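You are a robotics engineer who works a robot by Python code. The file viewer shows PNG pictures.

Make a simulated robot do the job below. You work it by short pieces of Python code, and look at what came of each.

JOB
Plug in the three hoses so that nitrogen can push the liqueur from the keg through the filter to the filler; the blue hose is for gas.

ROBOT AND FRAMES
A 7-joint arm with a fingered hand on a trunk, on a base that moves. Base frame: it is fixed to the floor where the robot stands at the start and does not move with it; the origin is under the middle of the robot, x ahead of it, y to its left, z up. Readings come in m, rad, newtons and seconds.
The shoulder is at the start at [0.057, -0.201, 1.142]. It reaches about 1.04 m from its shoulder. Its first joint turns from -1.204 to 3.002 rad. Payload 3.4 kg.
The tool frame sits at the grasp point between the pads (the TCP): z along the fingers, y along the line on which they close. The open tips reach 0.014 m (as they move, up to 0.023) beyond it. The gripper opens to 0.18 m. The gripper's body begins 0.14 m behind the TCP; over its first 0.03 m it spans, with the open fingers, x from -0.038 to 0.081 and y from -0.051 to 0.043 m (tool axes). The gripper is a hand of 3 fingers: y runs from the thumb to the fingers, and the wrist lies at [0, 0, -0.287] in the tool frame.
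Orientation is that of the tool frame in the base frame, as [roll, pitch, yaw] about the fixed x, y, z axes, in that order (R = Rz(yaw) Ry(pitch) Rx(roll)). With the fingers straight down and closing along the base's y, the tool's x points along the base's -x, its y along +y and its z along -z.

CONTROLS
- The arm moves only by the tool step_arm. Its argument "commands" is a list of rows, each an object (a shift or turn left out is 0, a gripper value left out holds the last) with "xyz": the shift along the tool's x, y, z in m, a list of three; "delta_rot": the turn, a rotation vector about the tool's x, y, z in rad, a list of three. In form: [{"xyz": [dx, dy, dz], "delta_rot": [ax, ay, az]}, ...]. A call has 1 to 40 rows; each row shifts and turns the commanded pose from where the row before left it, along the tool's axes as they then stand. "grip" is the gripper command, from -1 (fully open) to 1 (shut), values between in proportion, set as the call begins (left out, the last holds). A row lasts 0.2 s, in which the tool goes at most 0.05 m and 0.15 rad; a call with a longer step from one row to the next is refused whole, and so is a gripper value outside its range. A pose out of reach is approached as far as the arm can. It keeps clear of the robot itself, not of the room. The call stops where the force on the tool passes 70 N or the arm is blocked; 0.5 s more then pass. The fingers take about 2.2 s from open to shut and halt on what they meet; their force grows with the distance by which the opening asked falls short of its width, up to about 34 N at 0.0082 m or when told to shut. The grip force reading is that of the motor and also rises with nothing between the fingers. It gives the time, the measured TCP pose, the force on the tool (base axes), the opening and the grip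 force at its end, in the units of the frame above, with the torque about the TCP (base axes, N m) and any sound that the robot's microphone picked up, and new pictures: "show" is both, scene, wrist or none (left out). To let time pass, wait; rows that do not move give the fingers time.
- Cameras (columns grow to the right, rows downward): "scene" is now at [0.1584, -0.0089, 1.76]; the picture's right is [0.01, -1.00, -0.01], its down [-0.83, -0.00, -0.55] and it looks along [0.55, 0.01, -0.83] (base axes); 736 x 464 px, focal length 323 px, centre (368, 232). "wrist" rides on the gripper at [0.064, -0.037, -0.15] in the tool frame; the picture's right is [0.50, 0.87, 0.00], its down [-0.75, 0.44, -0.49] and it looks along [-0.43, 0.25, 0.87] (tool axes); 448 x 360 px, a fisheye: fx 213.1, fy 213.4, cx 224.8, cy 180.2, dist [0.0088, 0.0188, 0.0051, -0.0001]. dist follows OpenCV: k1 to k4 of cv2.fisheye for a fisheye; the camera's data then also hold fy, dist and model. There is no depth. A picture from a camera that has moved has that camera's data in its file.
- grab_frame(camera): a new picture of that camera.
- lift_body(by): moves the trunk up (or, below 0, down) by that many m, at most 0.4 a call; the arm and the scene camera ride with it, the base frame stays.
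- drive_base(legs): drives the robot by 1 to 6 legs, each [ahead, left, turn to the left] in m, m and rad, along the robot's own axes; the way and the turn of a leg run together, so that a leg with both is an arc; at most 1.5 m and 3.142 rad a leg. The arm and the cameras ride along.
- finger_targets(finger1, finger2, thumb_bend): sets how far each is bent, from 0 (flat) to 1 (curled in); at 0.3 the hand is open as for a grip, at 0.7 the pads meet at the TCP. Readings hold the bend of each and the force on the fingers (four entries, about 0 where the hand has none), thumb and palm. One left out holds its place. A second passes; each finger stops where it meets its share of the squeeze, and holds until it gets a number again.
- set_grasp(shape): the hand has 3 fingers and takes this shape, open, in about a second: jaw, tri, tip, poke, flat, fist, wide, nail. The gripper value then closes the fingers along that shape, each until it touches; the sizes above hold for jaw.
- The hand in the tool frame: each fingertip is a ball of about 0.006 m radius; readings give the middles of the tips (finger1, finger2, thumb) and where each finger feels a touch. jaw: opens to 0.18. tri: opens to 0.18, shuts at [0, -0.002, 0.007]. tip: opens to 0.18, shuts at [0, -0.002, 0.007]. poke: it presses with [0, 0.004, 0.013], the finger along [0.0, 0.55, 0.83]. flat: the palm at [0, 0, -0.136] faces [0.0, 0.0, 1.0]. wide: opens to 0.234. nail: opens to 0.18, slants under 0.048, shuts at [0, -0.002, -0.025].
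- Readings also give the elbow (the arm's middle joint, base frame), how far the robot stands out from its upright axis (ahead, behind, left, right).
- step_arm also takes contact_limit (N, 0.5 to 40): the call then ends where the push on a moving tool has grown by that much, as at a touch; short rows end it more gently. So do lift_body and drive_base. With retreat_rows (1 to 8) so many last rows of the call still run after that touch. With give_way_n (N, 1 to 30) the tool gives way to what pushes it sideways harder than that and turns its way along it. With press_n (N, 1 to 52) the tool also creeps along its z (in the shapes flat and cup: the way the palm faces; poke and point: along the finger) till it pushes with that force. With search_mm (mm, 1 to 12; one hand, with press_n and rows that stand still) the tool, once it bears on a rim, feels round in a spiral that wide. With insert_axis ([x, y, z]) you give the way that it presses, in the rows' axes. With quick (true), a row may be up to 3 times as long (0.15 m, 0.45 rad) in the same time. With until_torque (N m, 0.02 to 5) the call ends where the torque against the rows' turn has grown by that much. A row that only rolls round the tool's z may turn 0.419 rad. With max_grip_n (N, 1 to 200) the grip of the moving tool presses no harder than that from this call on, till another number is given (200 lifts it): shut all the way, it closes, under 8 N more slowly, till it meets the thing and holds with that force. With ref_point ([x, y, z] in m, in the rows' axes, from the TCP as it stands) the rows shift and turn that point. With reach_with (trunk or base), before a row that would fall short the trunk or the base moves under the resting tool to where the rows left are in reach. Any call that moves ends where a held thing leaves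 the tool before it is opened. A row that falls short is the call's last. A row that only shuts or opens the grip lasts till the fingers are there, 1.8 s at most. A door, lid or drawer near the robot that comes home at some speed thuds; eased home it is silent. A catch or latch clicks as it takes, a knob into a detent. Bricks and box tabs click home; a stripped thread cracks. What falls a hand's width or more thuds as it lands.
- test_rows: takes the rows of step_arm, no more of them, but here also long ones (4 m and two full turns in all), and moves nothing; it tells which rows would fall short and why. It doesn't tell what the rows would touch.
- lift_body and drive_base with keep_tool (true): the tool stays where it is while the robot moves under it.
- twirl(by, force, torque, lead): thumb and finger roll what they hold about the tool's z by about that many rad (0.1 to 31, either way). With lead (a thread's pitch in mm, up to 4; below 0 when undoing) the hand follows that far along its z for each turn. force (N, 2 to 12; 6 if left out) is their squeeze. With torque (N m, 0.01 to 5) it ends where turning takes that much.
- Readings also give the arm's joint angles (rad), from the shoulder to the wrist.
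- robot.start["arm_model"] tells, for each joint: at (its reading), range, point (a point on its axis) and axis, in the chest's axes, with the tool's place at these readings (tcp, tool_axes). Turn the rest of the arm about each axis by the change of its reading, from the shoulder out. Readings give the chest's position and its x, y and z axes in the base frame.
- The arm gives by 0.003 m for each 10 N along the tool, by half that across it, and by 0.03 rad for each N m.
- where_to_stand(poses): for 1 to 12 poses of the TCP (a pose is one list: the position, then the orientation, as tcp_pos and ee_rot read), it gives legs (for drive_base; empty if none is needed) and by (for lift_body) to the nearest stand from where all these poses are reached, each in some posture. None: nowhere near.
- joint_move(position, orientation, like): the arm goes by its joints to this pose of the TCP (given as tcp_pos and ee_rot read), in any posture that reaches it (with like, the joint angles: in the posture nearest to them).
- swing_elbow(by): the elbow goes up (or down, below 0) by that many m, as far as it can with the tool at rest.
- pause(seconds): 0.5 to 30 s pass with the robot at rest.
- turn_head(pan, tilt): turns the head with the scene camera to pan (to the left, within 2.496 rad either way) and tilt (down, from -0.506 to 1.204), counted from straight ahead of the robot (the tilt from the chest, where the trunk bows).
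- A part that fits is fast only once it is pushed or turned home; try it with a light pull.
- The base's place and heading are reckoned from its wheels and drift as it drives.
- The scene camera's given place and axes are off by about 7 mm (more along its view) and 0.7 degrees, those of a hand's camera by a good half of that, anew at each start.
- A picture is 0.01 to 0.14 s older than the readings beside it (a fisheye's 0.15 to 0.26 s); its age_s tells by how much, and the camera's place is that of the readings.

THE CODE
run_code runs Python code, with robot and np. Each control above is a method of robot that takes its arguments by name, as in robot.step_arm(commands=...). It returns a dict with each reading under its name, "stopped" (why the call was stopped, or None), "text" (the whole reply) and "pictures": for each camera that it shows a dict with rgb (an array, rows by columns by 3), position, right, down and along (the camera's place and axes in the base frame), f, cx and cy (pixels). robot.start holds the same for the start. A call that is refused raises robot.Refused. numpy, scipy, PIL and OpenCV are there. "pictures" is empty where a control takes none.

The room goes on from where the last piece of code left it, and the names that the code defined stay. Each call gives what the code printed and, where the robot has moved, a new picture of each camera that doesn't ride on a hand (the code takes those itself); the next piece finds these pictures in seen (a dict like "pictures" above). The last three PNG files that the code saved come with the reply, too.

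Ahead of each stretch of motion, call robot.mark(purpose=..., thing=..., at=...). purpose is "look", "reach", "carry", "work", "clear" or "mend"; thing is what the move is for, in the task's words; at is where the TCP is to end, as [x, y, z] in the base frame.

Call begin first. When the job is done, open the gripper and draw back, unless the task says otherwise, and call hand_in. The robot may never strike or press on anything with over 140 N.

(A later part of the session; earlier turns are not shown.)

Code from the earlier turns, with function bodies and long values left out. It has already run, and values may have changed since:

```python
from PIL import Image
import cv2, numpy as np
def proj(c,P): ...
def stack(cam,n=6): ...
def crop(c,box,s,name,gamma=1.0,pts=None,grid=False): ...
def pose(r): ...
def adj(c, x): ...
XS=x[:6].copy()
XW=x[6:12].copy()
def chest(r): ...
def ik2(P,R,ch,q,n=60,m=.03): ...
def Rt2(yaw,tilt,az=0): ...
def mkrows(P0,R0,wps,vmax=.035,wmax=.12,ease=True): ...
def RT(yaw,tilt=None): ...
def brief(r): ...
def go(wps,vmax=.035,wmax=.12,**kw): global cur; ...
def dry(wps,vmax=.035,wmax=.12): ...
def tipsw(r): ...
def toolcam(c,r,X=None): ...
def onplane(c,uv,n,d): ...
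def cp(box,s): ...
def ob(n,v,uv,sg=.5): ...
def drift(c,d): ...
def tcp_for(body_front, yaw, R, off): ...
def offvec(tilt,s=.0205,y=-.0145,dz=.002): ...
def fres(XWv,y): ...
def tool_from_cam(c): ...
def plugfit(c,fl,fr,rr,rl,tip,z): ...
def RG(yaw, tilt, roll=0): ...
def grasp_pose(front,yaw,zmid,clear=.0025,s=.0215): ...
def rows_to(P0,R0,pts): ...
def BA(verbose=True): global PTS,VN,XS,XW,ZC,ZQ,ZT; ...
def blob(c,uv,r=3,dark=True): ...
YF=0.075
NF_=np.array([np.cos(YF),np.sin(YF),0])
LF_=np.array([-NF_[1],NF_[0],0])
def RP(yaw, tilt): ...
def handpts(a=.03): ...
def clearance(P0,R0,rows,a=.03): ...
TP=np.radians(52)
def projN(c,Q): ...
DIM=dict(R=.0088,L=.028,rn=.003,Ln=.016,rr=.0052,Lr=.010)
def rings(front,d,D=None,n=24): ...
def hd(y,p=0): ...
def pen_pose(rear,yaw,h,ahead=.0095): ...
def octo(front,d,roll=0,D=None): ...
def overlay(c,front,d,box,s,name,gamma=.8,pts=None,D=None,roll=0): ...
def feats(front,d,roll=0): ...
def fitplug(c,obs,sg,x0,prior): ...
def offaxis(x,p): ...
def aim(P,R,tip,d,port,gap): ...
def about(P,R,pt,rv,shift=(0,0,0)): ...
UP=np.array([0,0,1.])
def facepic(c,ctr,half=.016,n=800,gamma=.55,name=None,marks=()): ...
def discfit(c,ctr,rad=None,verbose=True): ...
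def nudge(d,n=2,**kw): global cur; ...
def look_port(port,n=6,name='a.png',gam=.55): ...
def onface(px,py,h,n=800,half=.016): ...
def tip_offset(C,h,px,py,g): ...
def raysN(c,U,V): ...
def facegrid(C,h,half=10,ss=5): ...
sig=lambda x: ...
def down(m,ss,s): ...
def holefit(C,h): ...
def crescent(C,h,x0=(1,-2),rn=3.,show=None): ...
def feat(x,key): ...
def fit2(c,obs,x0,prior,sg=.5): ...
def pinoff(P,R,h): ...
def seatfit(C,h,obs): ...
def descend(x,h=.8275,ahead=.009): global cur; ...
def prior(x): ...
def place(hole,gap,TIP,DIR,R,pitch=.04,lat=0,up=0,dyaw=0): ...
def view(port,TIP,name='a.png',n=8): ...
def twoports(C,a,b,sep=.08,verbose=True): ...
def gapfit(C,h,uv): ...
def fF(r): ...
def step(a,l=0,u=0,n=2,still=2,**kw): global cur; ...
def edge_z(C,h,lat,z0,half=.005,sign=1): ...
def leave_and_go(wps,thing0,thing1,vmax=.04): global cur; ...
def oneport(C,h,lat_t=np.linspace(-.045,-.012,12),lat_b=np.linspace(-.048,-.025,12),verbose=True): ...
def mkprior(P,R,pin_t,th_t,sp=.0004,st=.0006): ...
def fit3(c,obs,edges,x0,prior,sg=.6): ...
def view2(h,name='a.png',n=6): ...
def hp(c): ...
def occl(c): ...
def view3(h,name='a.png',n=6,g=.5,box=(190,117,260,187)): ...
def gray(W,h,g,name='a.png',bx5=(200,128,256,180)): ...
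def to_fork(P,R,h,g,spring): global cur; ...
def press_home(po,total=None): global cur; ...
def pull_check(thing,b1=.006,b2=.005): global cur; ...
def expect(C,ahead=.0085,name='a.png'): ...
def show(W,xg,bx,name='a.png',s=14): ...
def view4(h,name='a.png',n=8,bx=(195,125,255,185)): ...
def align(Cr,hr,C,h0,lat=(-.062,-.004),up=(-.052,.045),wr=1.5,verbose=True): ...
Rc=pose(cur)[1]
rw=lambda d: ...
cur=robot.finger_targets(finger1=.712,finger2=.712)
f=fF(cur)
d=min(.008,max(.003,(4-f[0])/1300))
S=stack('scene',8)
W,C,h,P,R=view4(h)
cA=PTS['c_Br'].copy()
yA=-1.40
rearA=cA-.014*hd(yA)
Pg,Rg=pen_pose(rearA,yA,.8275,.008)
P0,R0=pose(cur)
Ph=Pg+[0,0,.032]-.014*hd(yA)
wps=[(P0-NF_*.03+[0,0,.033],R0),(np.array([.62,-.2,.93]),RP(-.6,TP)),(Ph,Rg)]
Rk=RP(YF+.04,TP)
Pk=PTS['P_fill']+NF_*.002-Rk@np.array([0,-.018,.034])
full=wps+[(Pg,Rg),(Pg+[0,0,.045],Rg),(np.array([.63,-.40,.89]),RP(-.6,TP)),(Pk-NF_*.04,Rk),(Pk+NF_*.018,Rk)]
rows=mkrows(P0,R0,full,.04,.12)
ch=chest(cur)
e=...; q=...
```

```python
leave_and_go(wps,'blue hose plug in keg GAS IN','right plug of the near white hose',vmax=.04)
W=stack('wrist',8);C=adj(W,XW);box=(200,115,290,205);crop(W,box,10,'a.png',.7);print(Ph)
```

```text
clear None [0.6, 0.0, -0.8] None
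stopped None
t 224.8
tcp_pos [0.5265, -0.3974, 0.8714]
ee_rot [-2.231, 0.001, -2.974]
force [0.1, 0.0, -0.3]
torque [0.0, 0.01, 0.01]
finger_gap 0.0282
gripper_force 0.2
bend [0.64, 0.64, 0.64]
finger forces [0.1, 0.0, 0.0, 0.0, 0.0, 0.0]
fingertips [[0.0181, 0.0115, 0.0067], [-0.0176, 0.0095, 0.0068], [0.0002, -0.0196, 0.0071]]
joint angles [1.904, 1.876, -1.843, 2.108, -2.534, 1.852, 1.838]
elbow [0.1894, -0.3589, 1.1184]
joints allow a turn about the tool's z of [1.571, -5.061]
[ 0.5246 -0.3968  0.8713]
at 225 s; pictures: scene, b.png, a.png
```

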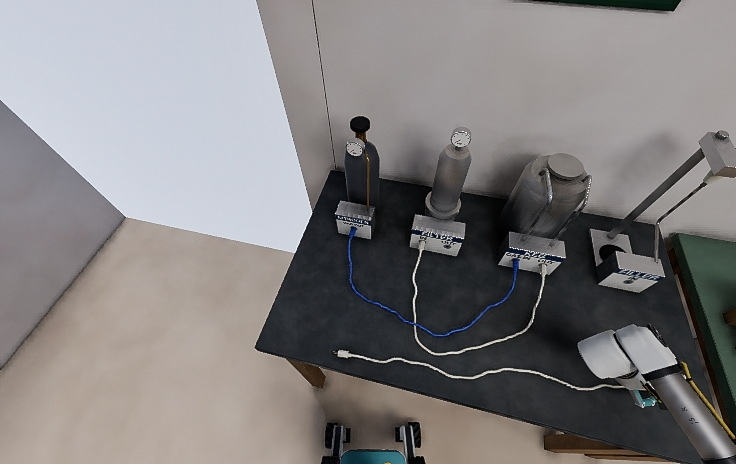

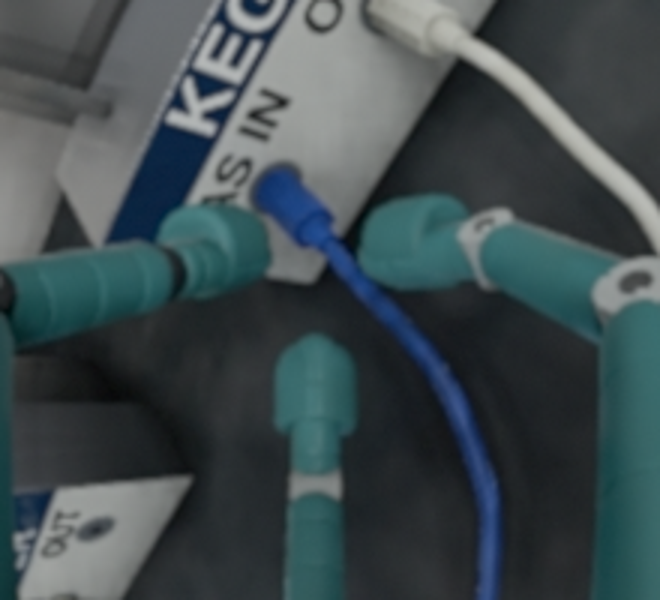

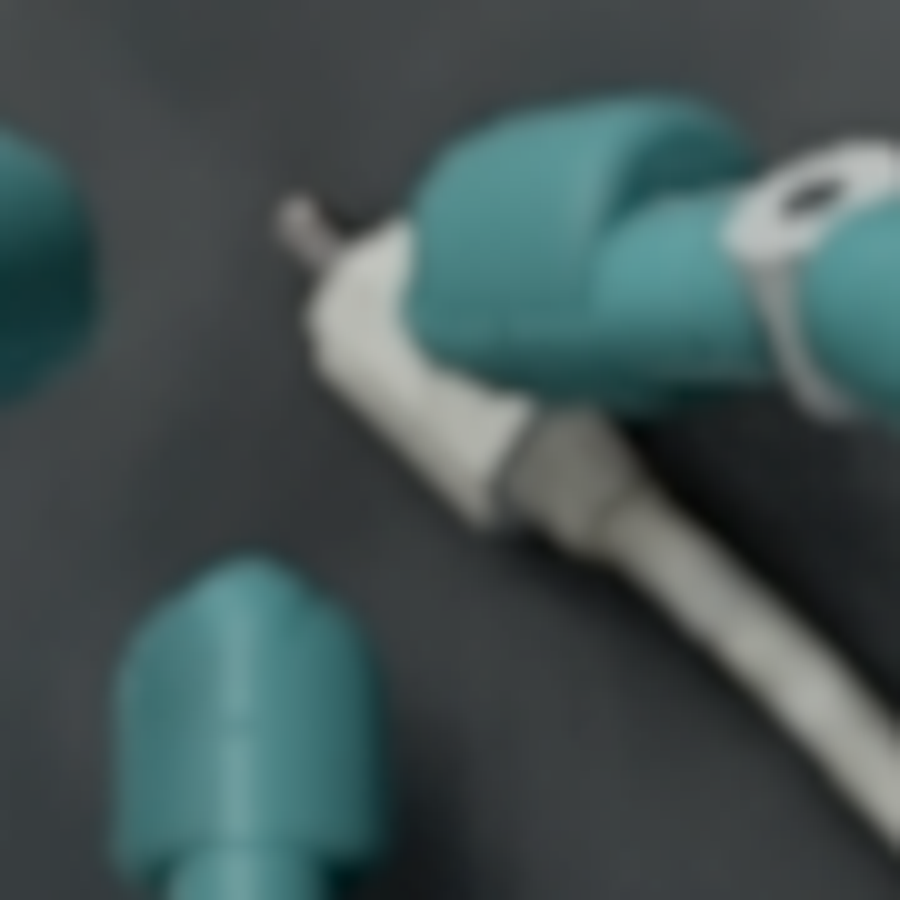

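```python
kk=cp(box,10)
obs={'tip':kk(300,215),'rear':kk(556,458),'rel':kk(620,522)}
x=fit2(C,obs,np.r_[cA+.014*hd(yA),yA,0,0],lambda x:[(x[2]-.8282)/.0003,x[4]/.01,x[5]/.01])
overlay(C,x[:3],hd(x[3],x[4]),np.array(box),10,'b.png',.7);print(feat(x,'rear'),rearA)
Pg,Rg=pen_pose(feat(x,'rear'),x[3],.8278,.0085)
robot.mark(purpose='reach',thing='right plug of the near white hose',at=[float(a) for a in Pg])
descend(x,.8278,.0085);brief(cur);print(Pg,tipsw(cur))
W=stack('wrist',6);C=adj(W,XW);box=(180,108,270,198);P,R=tool_from_cam(W);C0=W;expect(C)
```

```text
plug [ 0.5302 -0.4304  0.8282 -1.3868  0.002   0.    ] sd [0.0133 0.0092 0.01  ] res [ 0.4  0.2 -0.4 -0.2  0.1 -0.   0.   0.2  0. ]
[ 0.525  -0.4029  0.8282] [ 0.5258 -0.4034  0.83  ]
stopped None
t 227.1
tcp_pos [0.5255, -0.4102, 0.8407]
ee_rot [-2.232, -0.001, -2.956]
force [0.9, -0.5, 0.1]
torque [-0.01, -0.02, 0.0]
finger_gap 0.0282
gripper_force 0.0
bend [0.64, 0.64, 0.64]
finger forces [0.0, 0.0, 0.0, 0.0, 0.1, 0.1]
fingertips [[0.0181, 0.0115, 0.0067], [-0.0176, 0.0095, 0.0068], [0.0002, -0.0196, 0.0071]]
joint angles [1.862, 1.885, -1.895, 2.077, -2.566, 1.756, 1.874]
elbow [0.1844, -0.3638, 1.1187]
joints allow a turn about the tool's z of [1.571, -5.061]
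[ 0.5265 -0.4106  0.8396] [array([ 0.5074, -0.4118,  0.8275]), array([ 0.5427, -0.4065,  0.829 ]), array([ 0.5286, -0.4276,  0.8518])]
at 227 s; pictures: scene, b.png, a.png
```

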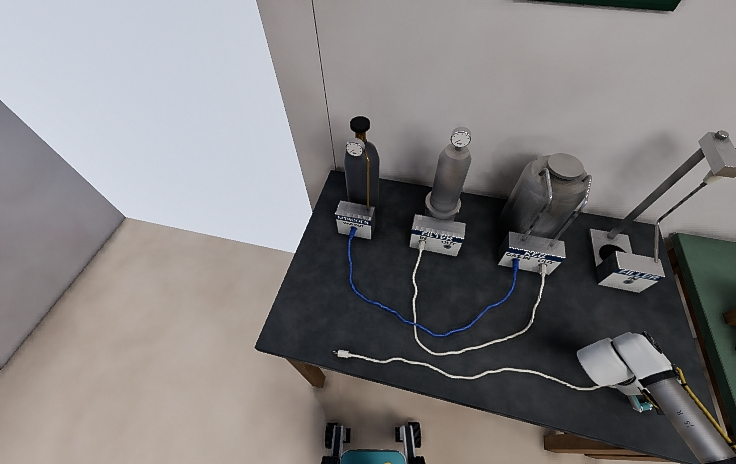

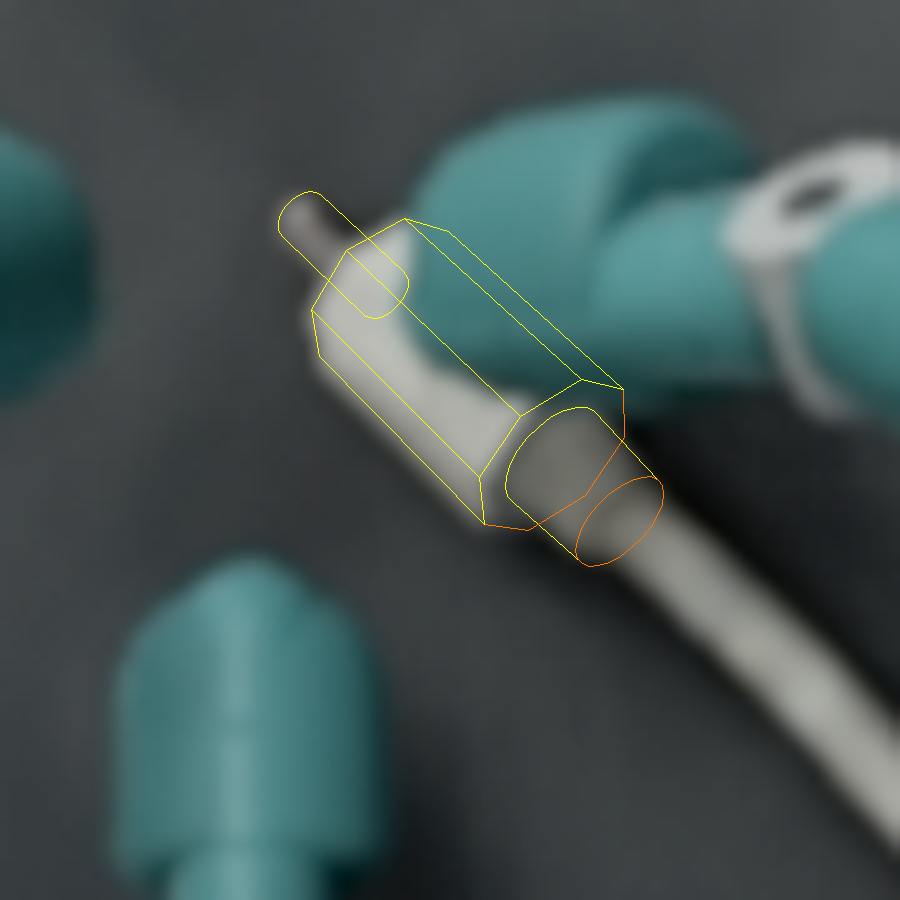

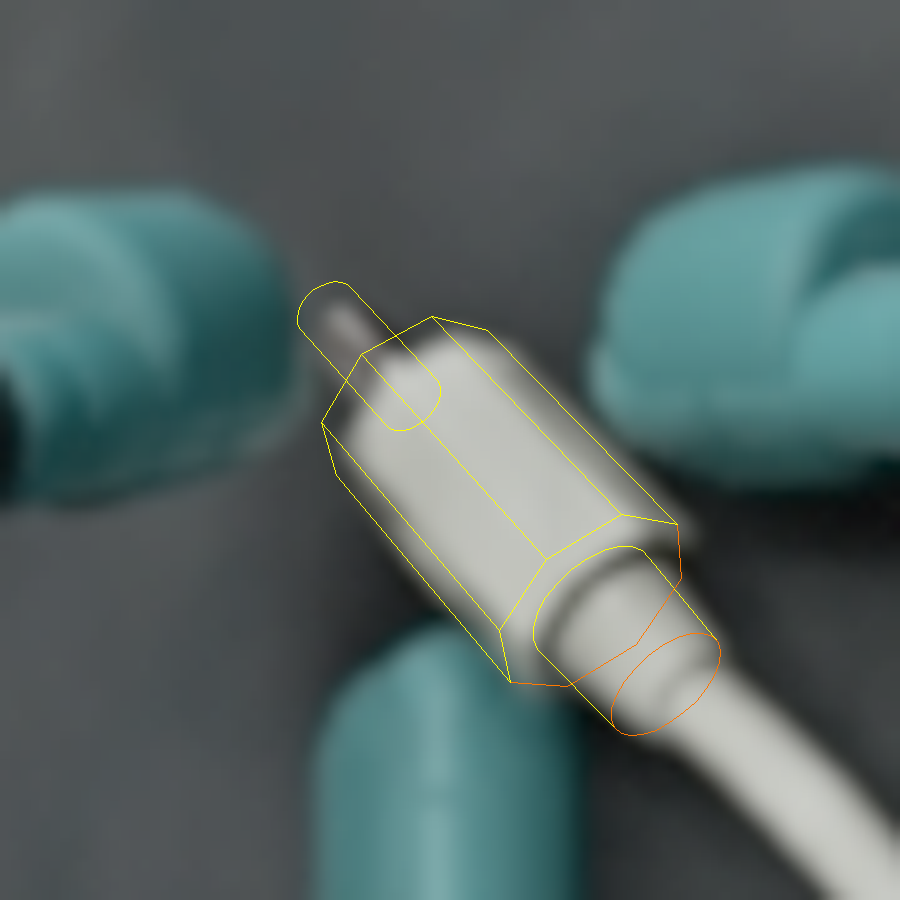

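```python
cur=robot.finger_targets(thumb_bend=.665);print(cur['fingertips'],cur['finger forces'])
cur=robot.finger_targets(finger1=.725,finger2=.725);print(fF(cur),cur['finger forces'],cur['fingertips'],cur.get('touch'))
W=stack('wrist',6);C=adj(W,XW);crop(W,box,10,'a.png',.7);
```

```text
[[0.0181, 0.0115, 0.0067], [-0.0176, 0.0095, 0.0068], [-0.0001, -0.0151, 0.0069]] [0.0, 0.1, 0.0, 0.1, 0.1, 0.1]
[-0.07 -0.05  0.1 ] [10.6, 10.6, 0.1, 0.1, 0.8, 0.1] [[0.0122, 0.0009, 0.0085], [-0.0129, 0.0014, 0.008], [0.0001, -0.0164, 0.0075]] [[0.0094, 0.0009, 0.0089], [-0.0081, 0.0012, 0.008], [0.0002, -0.0111, 0.0119]]
at 229 s; pictures: scene, a.png
```

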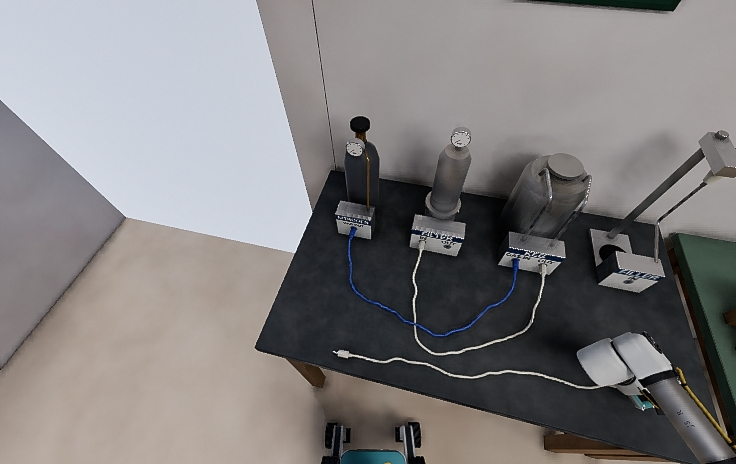

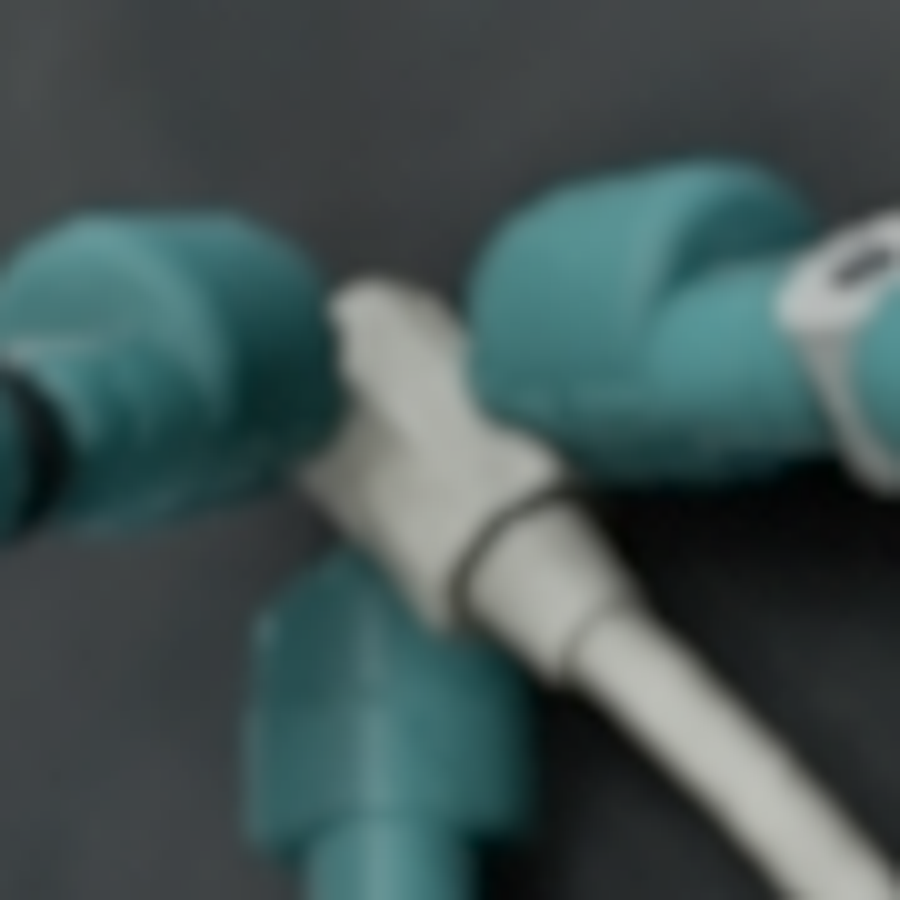

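```python
TIP=np.array([.0007,-.02,.0359])
Rt=RP(YF+.05,TP);Pt=PTS['P_fill']-NF_*.028+[0,0,.001]-Rt@TIP
P0,R0=pose(cur)
wps=[(P0+[.003,.002,.045],R0),(np.array([.61,-.405,.895]),RP(-.7,TP)),(np.array([.69,-.372,.887]),RP(-.05,TP)),(Pt,Rt)]
rows=mkrows(P0,R0,wps,.022,.09);tr=robot.test_rows(commands=rows)['text'];print(len(rows),tr)
if 'every row is in reach' in tr:
    robot.mark(purpose='carry',thing='right plug of the near white hose to filler IN',at=[float(a) for a in Pt+NF_*.043])
    go(wps,vmax=.022,wmax=.09);brief(cur);print(cur.get('touch'))
    W=stack('wrist',8);C=adj(W,XW);box=(170,95,270,195);crop(W,box,9,'a.png',.7);Wl1=W
```

```text
21 every row is in reach
fingertips at the last pose, as now bent (base frame): [[0.747, -0.374, 0.87], [0.744, -0.35, 0.87], [0.755, -0.361, 0.884]]
stopped None
t 234.7
tcp_pos [0.7381, -0.362, 0.8744]
ee_rot [-2.232, 0.005, -1.447]
force [0.5, -0.3, -0.9]
torque [0.0, -0.01, -0.01]
finger_gap 0.0049
gripper_force 10.7
bend [0.68, 0.68, 0.66]
finger forces [10.7, 10.5, 0.1, 0.0, 0.5, 0.0]
fingertips [[0.0121, 0.0021, 0.0079], [-0.0129, 0.0014, 0.008], [-0.0002, -0.0153, 0.0071]]
joint angles [1.88, 1.963, -1.944, 1.494, -1.187, 0.504, -0.553]
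elbow [0.155, -0.362, 1.1062]
touch [[0.0077, 0.0005, 0.0084], [-0.0092, 0.0013, 0.0083], [0.0003, -0.0097, 0.0106]]
joints allow a turn about the tool's z of [5.76, -2.443]
[[0.0077, 0.0005, 0.0084], [-0.0092, 0.0013, 0.0083], [0.0003, -0.0097, 0.0106]]
at 236 s; pictures: scene, a.png
```

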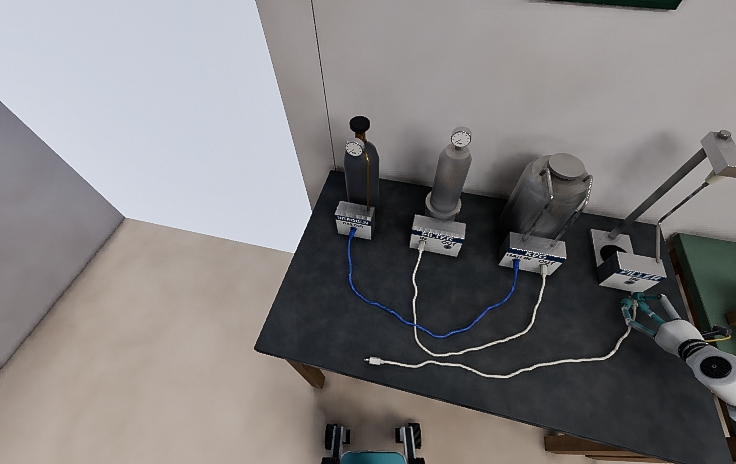

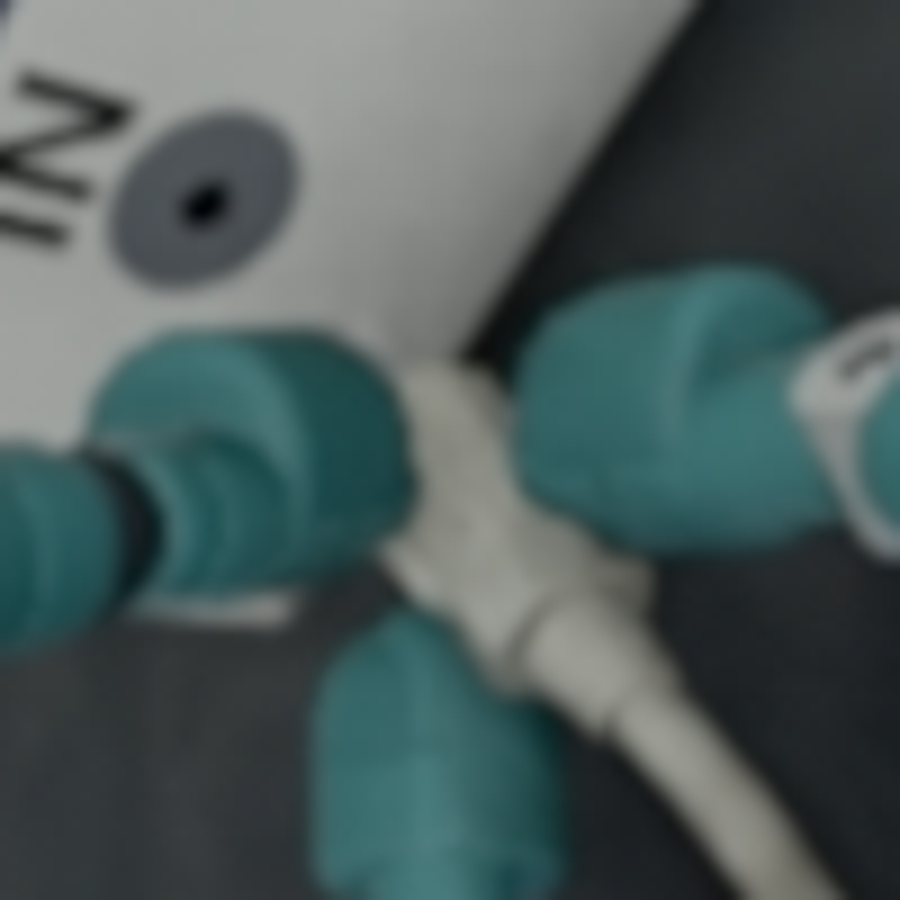

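```python
W=stack('wrist',8);C=adj(W,XW);Wl1=W
kk=cp(box,9);P,R=tool_from_cam(W)
h0=onplane(C,kk(203,205),NF_,PTS['P_fill']@NF_);print(h0,PTS['P_fill'])
h=oneport(C,h0);discfit(C,h);Cr,hr=C,h
obs={'F0':kk(437,362),'F7':kk(488,370),'B1':kk(540,583),'B2':kk(494,648),'B3':kk(503,690),'B7':kk(650,568),'rear':kk(577,638),'rel':kk(642,705)}
edges=[(3,kk(388,565)),(3,kk(440,620))]
pr=mkprior(P,R,[-.0003,.0013,.0082],[.0002,-.0104,.0112])
d0=R@np.array([0,-.62,.78]);x0=np.r_[P+R@TIP-DIM['Ln']*d0,np.arctan2(d0[1],d0[0]),np.arcsin(d0[2]),0]
xg=fit3(C,obs,edges,x0,pr)
def show(W,xg,bx,name='a.png',s=14):
    Cx=adj(W,XW);im=W['rgb'].mean(2);m=np.percentile(im[bx[1]:bx[3],bx[0]:bx[2]],98);G={'rgb':np.dstack([np.clip((im-10)*245/(m-10),0,255)]*3)};G.update({k:v for k,v in Cx.items() if k!='rgb'});d=hd(xg[3],xg[4])
    Image.fromarray(np.hstack([overlay(G,xg[:3],d,np.array(bx),s,None,1.,roll=xg[5]),crop(W,bx,s,None,.7)])).save(name)
show(W,xg,(195,125,255,185))
print('tip in tool',R.T@(feat(xg,'tip')-P),'dir',R.T@hd(xg[3],xg[4]))
e=feat(xg,'tip')-h;print(e@NF_,e@LF_,e[2])
facepic(C,h,half=.07,n=840,gamma=.7,name='b.png');
```

```text
[ 0.808  -0.3541  0.869 ] [ 0.8082 -0.356   0.8693]
top 12 0.03364 bottom 12 -0.04811 k 1.0 hole [ 0.808  -0.3547  0.869 ]
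disc [ 0.808  -0.3547  0.869 ] r 0.01178 n 67 rms mm 0.11
plug [ 0.763  -0.3588  0.8675  0.0677  0.0671 -0.0806] res [ 0.2 -0.3 -0.7  1.   0.4  1.1  0.1  0.3 -1.2  1.   0.8 -0.9 -0.3 -1.6
 -0.3  0.2 -0.7  0.5 -0.8  0.6 -0.5]
tip in tool [ 0.0021 -0.0199  0.0352] dir [ 0.0604 -0.6681  0.7416]
-0.030020455624310872 -0.0008198513147694281 -0.00046706556319731085
at 240 s; pictures: a.png, b.png
```

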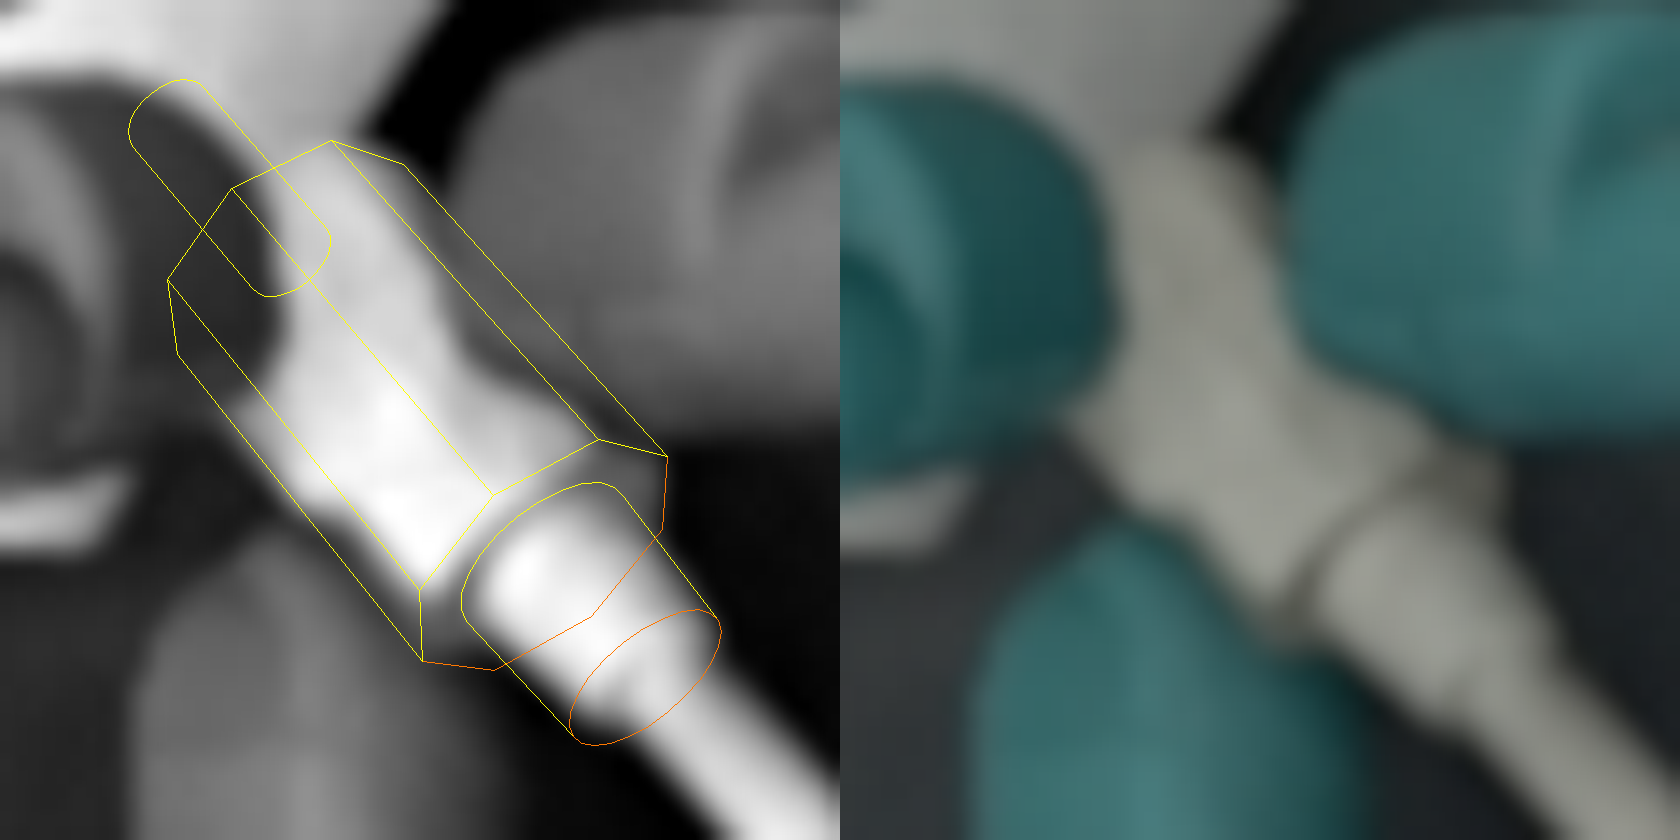

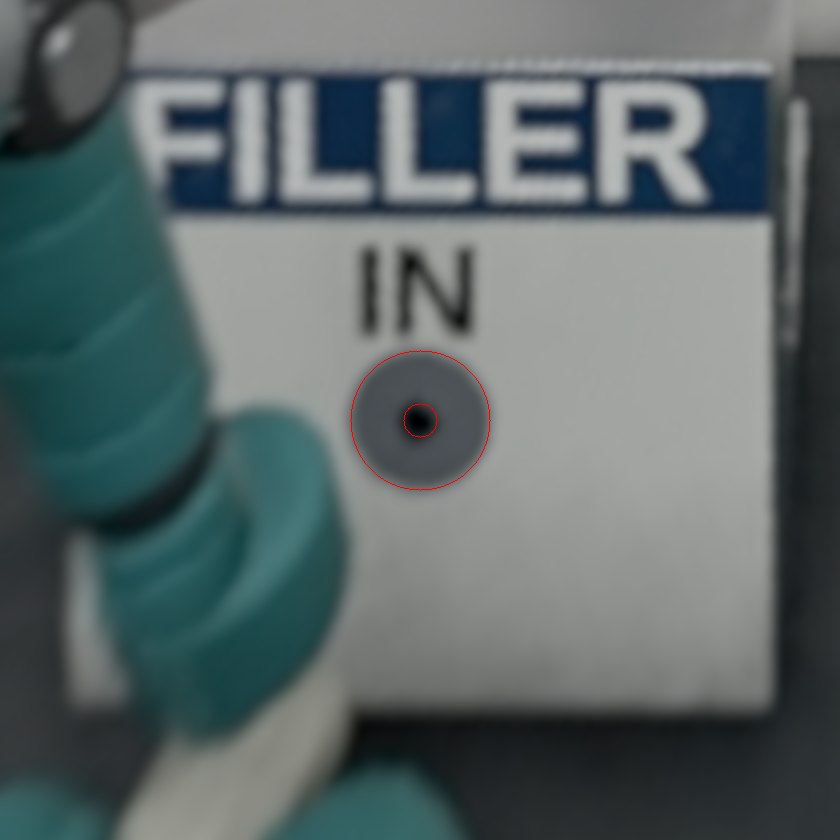

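```python
tipw=feat(xg,'tip');rv=tipw-C['position'];rv/=np.linalg.norm(rv)
TIP=R.T@(tipw+rv*.0008-P);DIR=R.T@hd(xg[3]+.008,xg[4]-.015);ROLL=xg[5]
Pt,Rt=place(h,.008,TIP,DIR,R,pitch=.0);print(Pt,Rt@DIR)
go([(Pt,Rt)],vmax=.008,wmax=.03);print(cur['stopped'],fF(cur),cur['finger forces'],cur['fingertips'],cur.get('touch'),cur['joint angles'])
ALN=((-.062,-.004),(-.052,.05))
W,C,h,P,R=view4(h);Wl2=W
try:print(P+R@TIP-oneport(C,h))
except Exception as ex:print(ex)
```

```text
[ 0.76   -0.3586  0.8777] [ 0.9972  0.0749 -0.    ]
None [-0.19  0.11 -0.3 ] [10.5, 10.4, 0.0, 0.0, 0.2, 0.0] [[0.0121, 0.0021, 0.0079], [-0.0129, 0.0014, 0.008], [-0.0003, -0.0166, 0.0091]] [[0.0085, 0.0013, 0.0086], [-0.009, 0.0012, 0.0084], None] [1.84, 1.876, -1.888, 1.421, -1.215, 0.576, -0.494]
align n 14528 rms 0.482 hole [ 0.8083 -0.3567  0.8692] rot [ 0.0006  0.0007 -0.0003]
tip off: along -6.0 left 1.0 up 0.9 mm
top 12 0.03378 bottom 12 -0.04797 k 1.0 hole [ 0.8084 -0.3568  0.869 ]
[-0.0062  0.0006  0.0012]
at 246 s; pictures: scene, a.png
```

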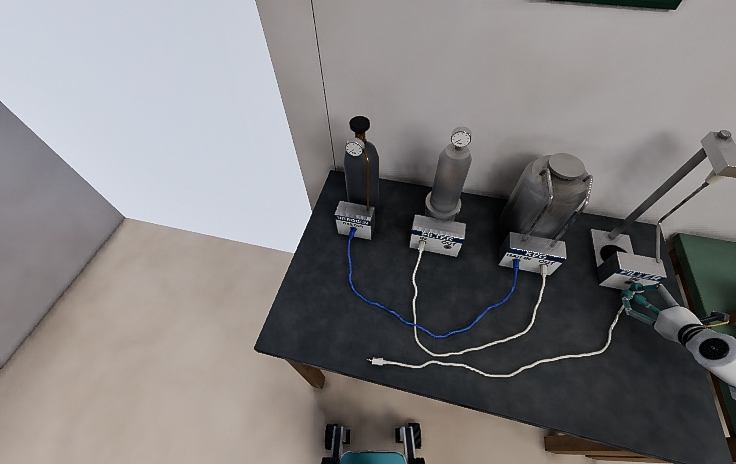

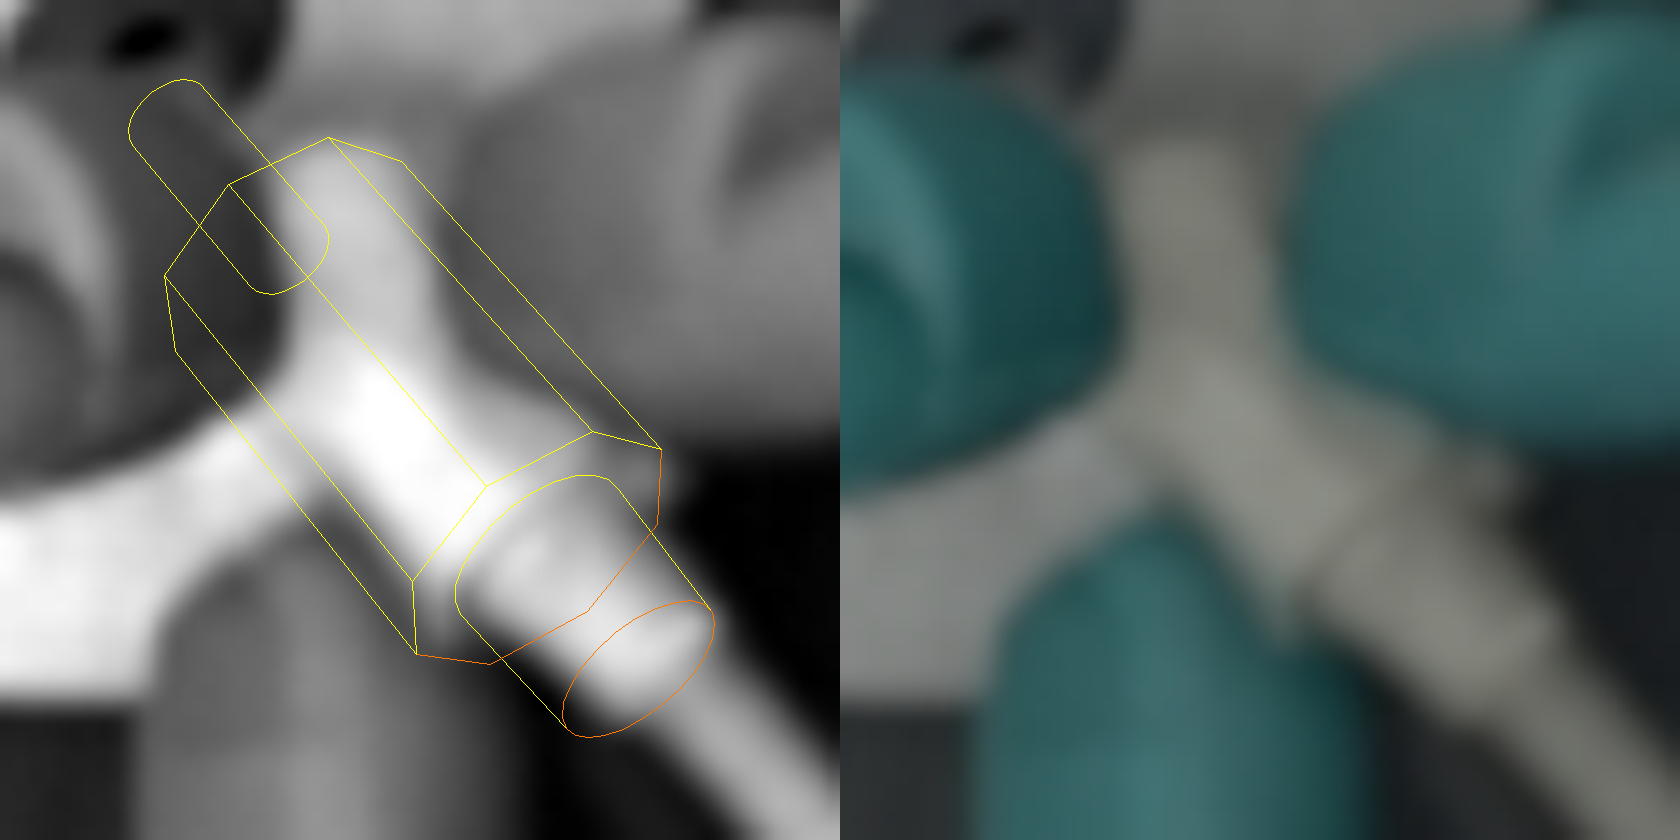

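```python
d=R@DIR;yw=np.arctan2(d[1],d[0])+.01;pt=np.arcsin(d[2])+.03
TIP=TIP+R.T@(UP*.0004+LF_*.00015);DIR=R.T@hd(yw,pt)
Pt,Rt=place(h,.0028,TIP,DIR,R,pitch=.005);P0,R0=pose(cur)
go([(P0+Pt-P,Rt@R.T@R0)],vmax=.003,wmax=.02);print(cur['stopped'],fF(cur),cur['finger forces'],cur['fingertips'])
W,C,h,P,R=view4(h)
```

```text
None [-0.45  0.64 -0.3 ] [9.7, 9.1, 0.1, 0.0, 0.0, 0.0] [[0.009, 0.0056, 0.0085], [-0.0092, -0.0022, 0.0061], [0.0002, -0.0155, 0.0083]]
align n 15142 rms 0.699 hole [ 0.8089 -0.3568  0.8701] rot [ 0.0032  0.0044 -0.0013]
tip off: along -3.5 left 0.5 up 0.3 mm
at 247 s; pictures: scene, a.png
```

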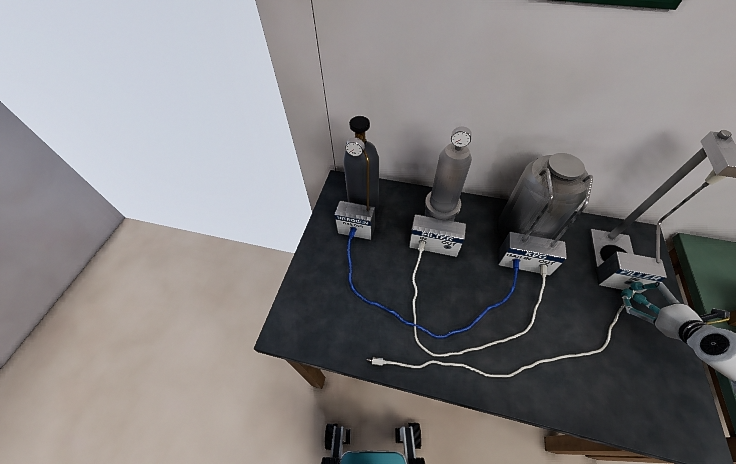

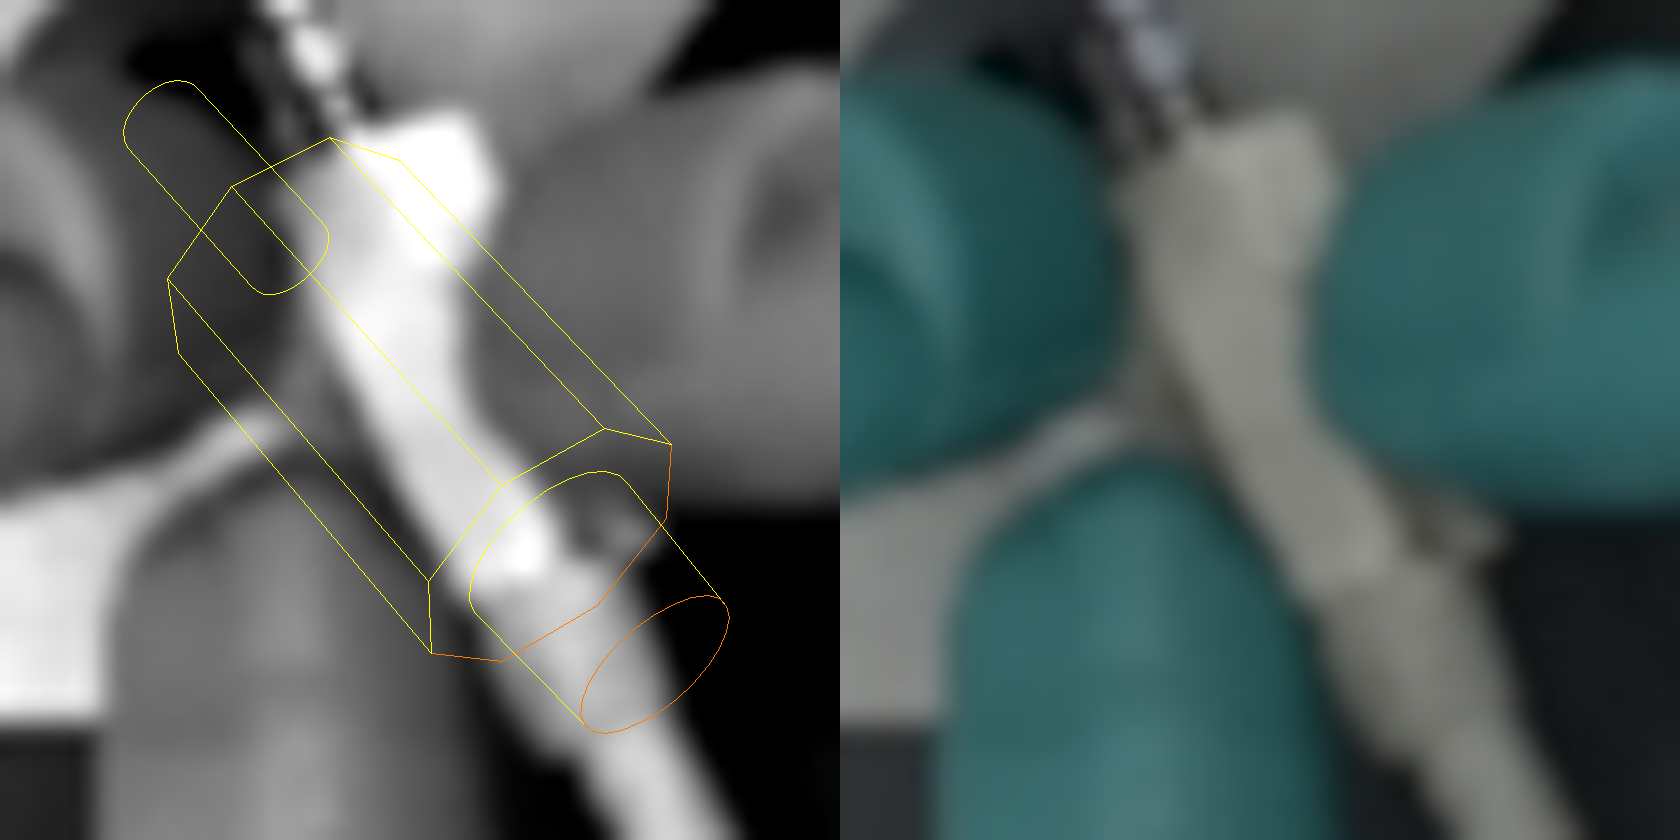

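```python
r=robot.grab_frame(camera='wrist');W=r['pictures']['wrist'];print(r['text'][:600])
Wa=dict(W);Wa['rgb']=W['rgb'].astype(float)
crop(Wa,(170,95,280,205),8,'a.png',.7)
S=robot.grab_frame(camera='scene')['pictures']['scene'];crop(S,(590,260,690,350),9,'b.png',.8);
```

```text
taken
at 247 s; pictures: a.png, b.png
```

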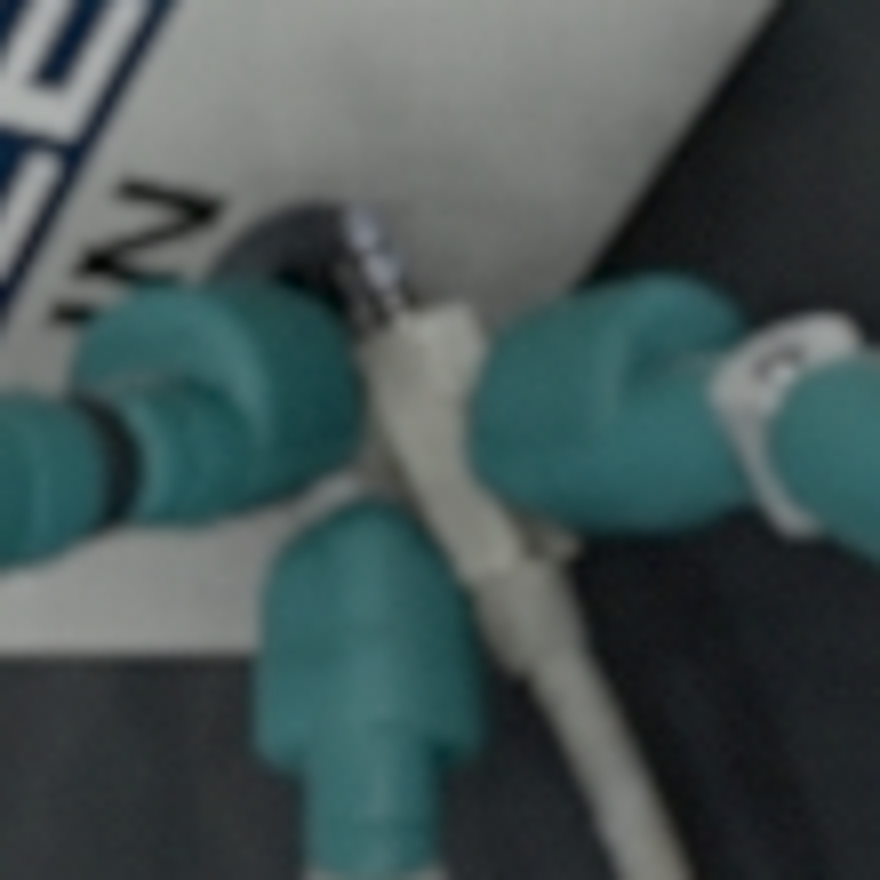

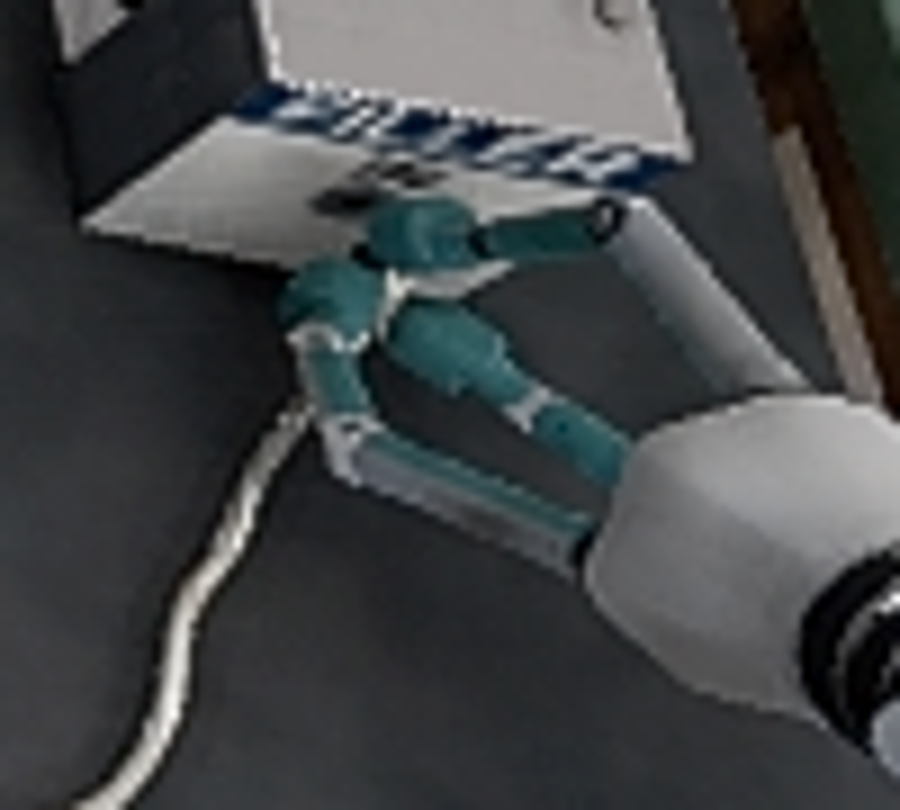

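```python
print(cur['text'])
W=stack('wrist',10);C=adj(W,XW);P,R=tool_from_cam(W);h=align(Cr,hr,C,h,*ALN)
bx6=(190,112,260,190)
crop(W,bx6,12,'a.png',.6,pts=[proj(C,t) for t in tipsw(cur)]+[proj(C,P+R@np.array(t)) for t in cur['touch'] if t]);
```

```text
t: 246.5
tcp_pos: [0.7642, -0.3598, 0.88]
ee_rot: [-2.314, 0.008, -1.448]
force: [-0.5, 0.6, -0.3]
torque: [0.01, -0.01, 0.0]
finger_gap: 0.0068
gripper_force: 9.8
shape: fingers
bend: [0.68, 0.7, 0.67]
finger forces: [9.7, 9.1, 0.1, 0.0, 0.0, 0.0]
fingertips: [[0.009, 0.0056, 0.0085], [-0.0092, -0.0022, 0.0061], [0.0002, -0.0155, 0.0083]]
touch: [[0.0067, 0.0056, 0.0147], [-0.0073, -0.0014, 0.0138], -]
joint angles: [1.824, 1.855, -1.862, 1.401, -1.236, 0.611, -0.459]
elbow: [0.1987, -0.3619, 1.1194]
joints allow a turn about the tool's z of: [5.585, -2.443]
trunk travel left (down, up): [-0.247, 0.295]
robot x, y, heading: [0.0369, 0.1919, 0.309]
stands out: [0.548, 0.268, 0.263, 0.825]
chest position: [0.0785, 0.1999, 1.1402]
chest axes: [[0.9442, 0.303, -0.1295], [-0.3047, 0.9524, 0.0072], [0.1255, 0.0326, 0.9916]]
head pan, tilt: [0.007, 0.981]
align n 15310 rms 0.701 hole [ 0.809  -0.3568  0.8701] rot [ 0.0032  0.0045 -0.0013]
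at 247 s; pictures: a.png
```

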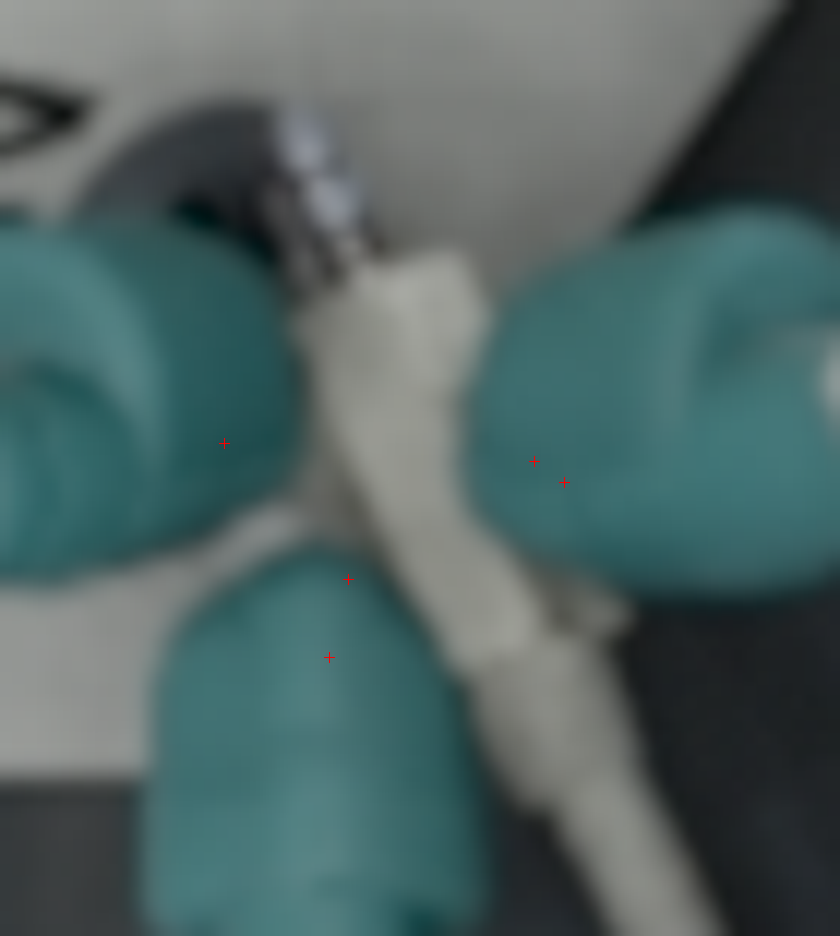

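```python
P0,R0=pose(cur);Rn=RP(YF+.05,TP)
Pd=np.array([P0[0]-.04,P0[1]-.003,.846])
robot.mark(purpose='mend',thing='right plug of the near white hose, twisted in the pinch',at=[float(a) for a in Pd-[0,0,.005]])
go([(Pd,Rn)],vmax=.018,wmax=.05);print(cur['stopped'],cur['tcp_pos'],cur['force'],cur['finger forces'],cur['fingertips'],cur.get('touch'),cur.get('heard'))
if cur['stopped'] is None and cur['force'][2]<1.5:
    nudge([0,0,-.007],3,contact_limit=1.8);print(cur['stopped'],cur['tcp_pos'],cur['force'],cur['finger forces'],cur['fingertips'],cur.get('touch'),cur.get('heard'))
W=stack('wrist',4);crop(W,(170,95,280,205),8,'a.png',.7);
```

```text
stopped in row 4: the held thing left the tool; the commanded pose is now the measured one [0.724, -0.3626, 0.8442] [-0.4, -0.1, 0.8] [0.0, 0.0, 0.0, 0.0, 0.1, 0.1] [[-0.0043, 0.0033, 0.0043], [0.008, -0.0072, 0.0], [0.0006, -0.0161, 0.0077]] None None
at 248 s; pictures: scene, a.png
```

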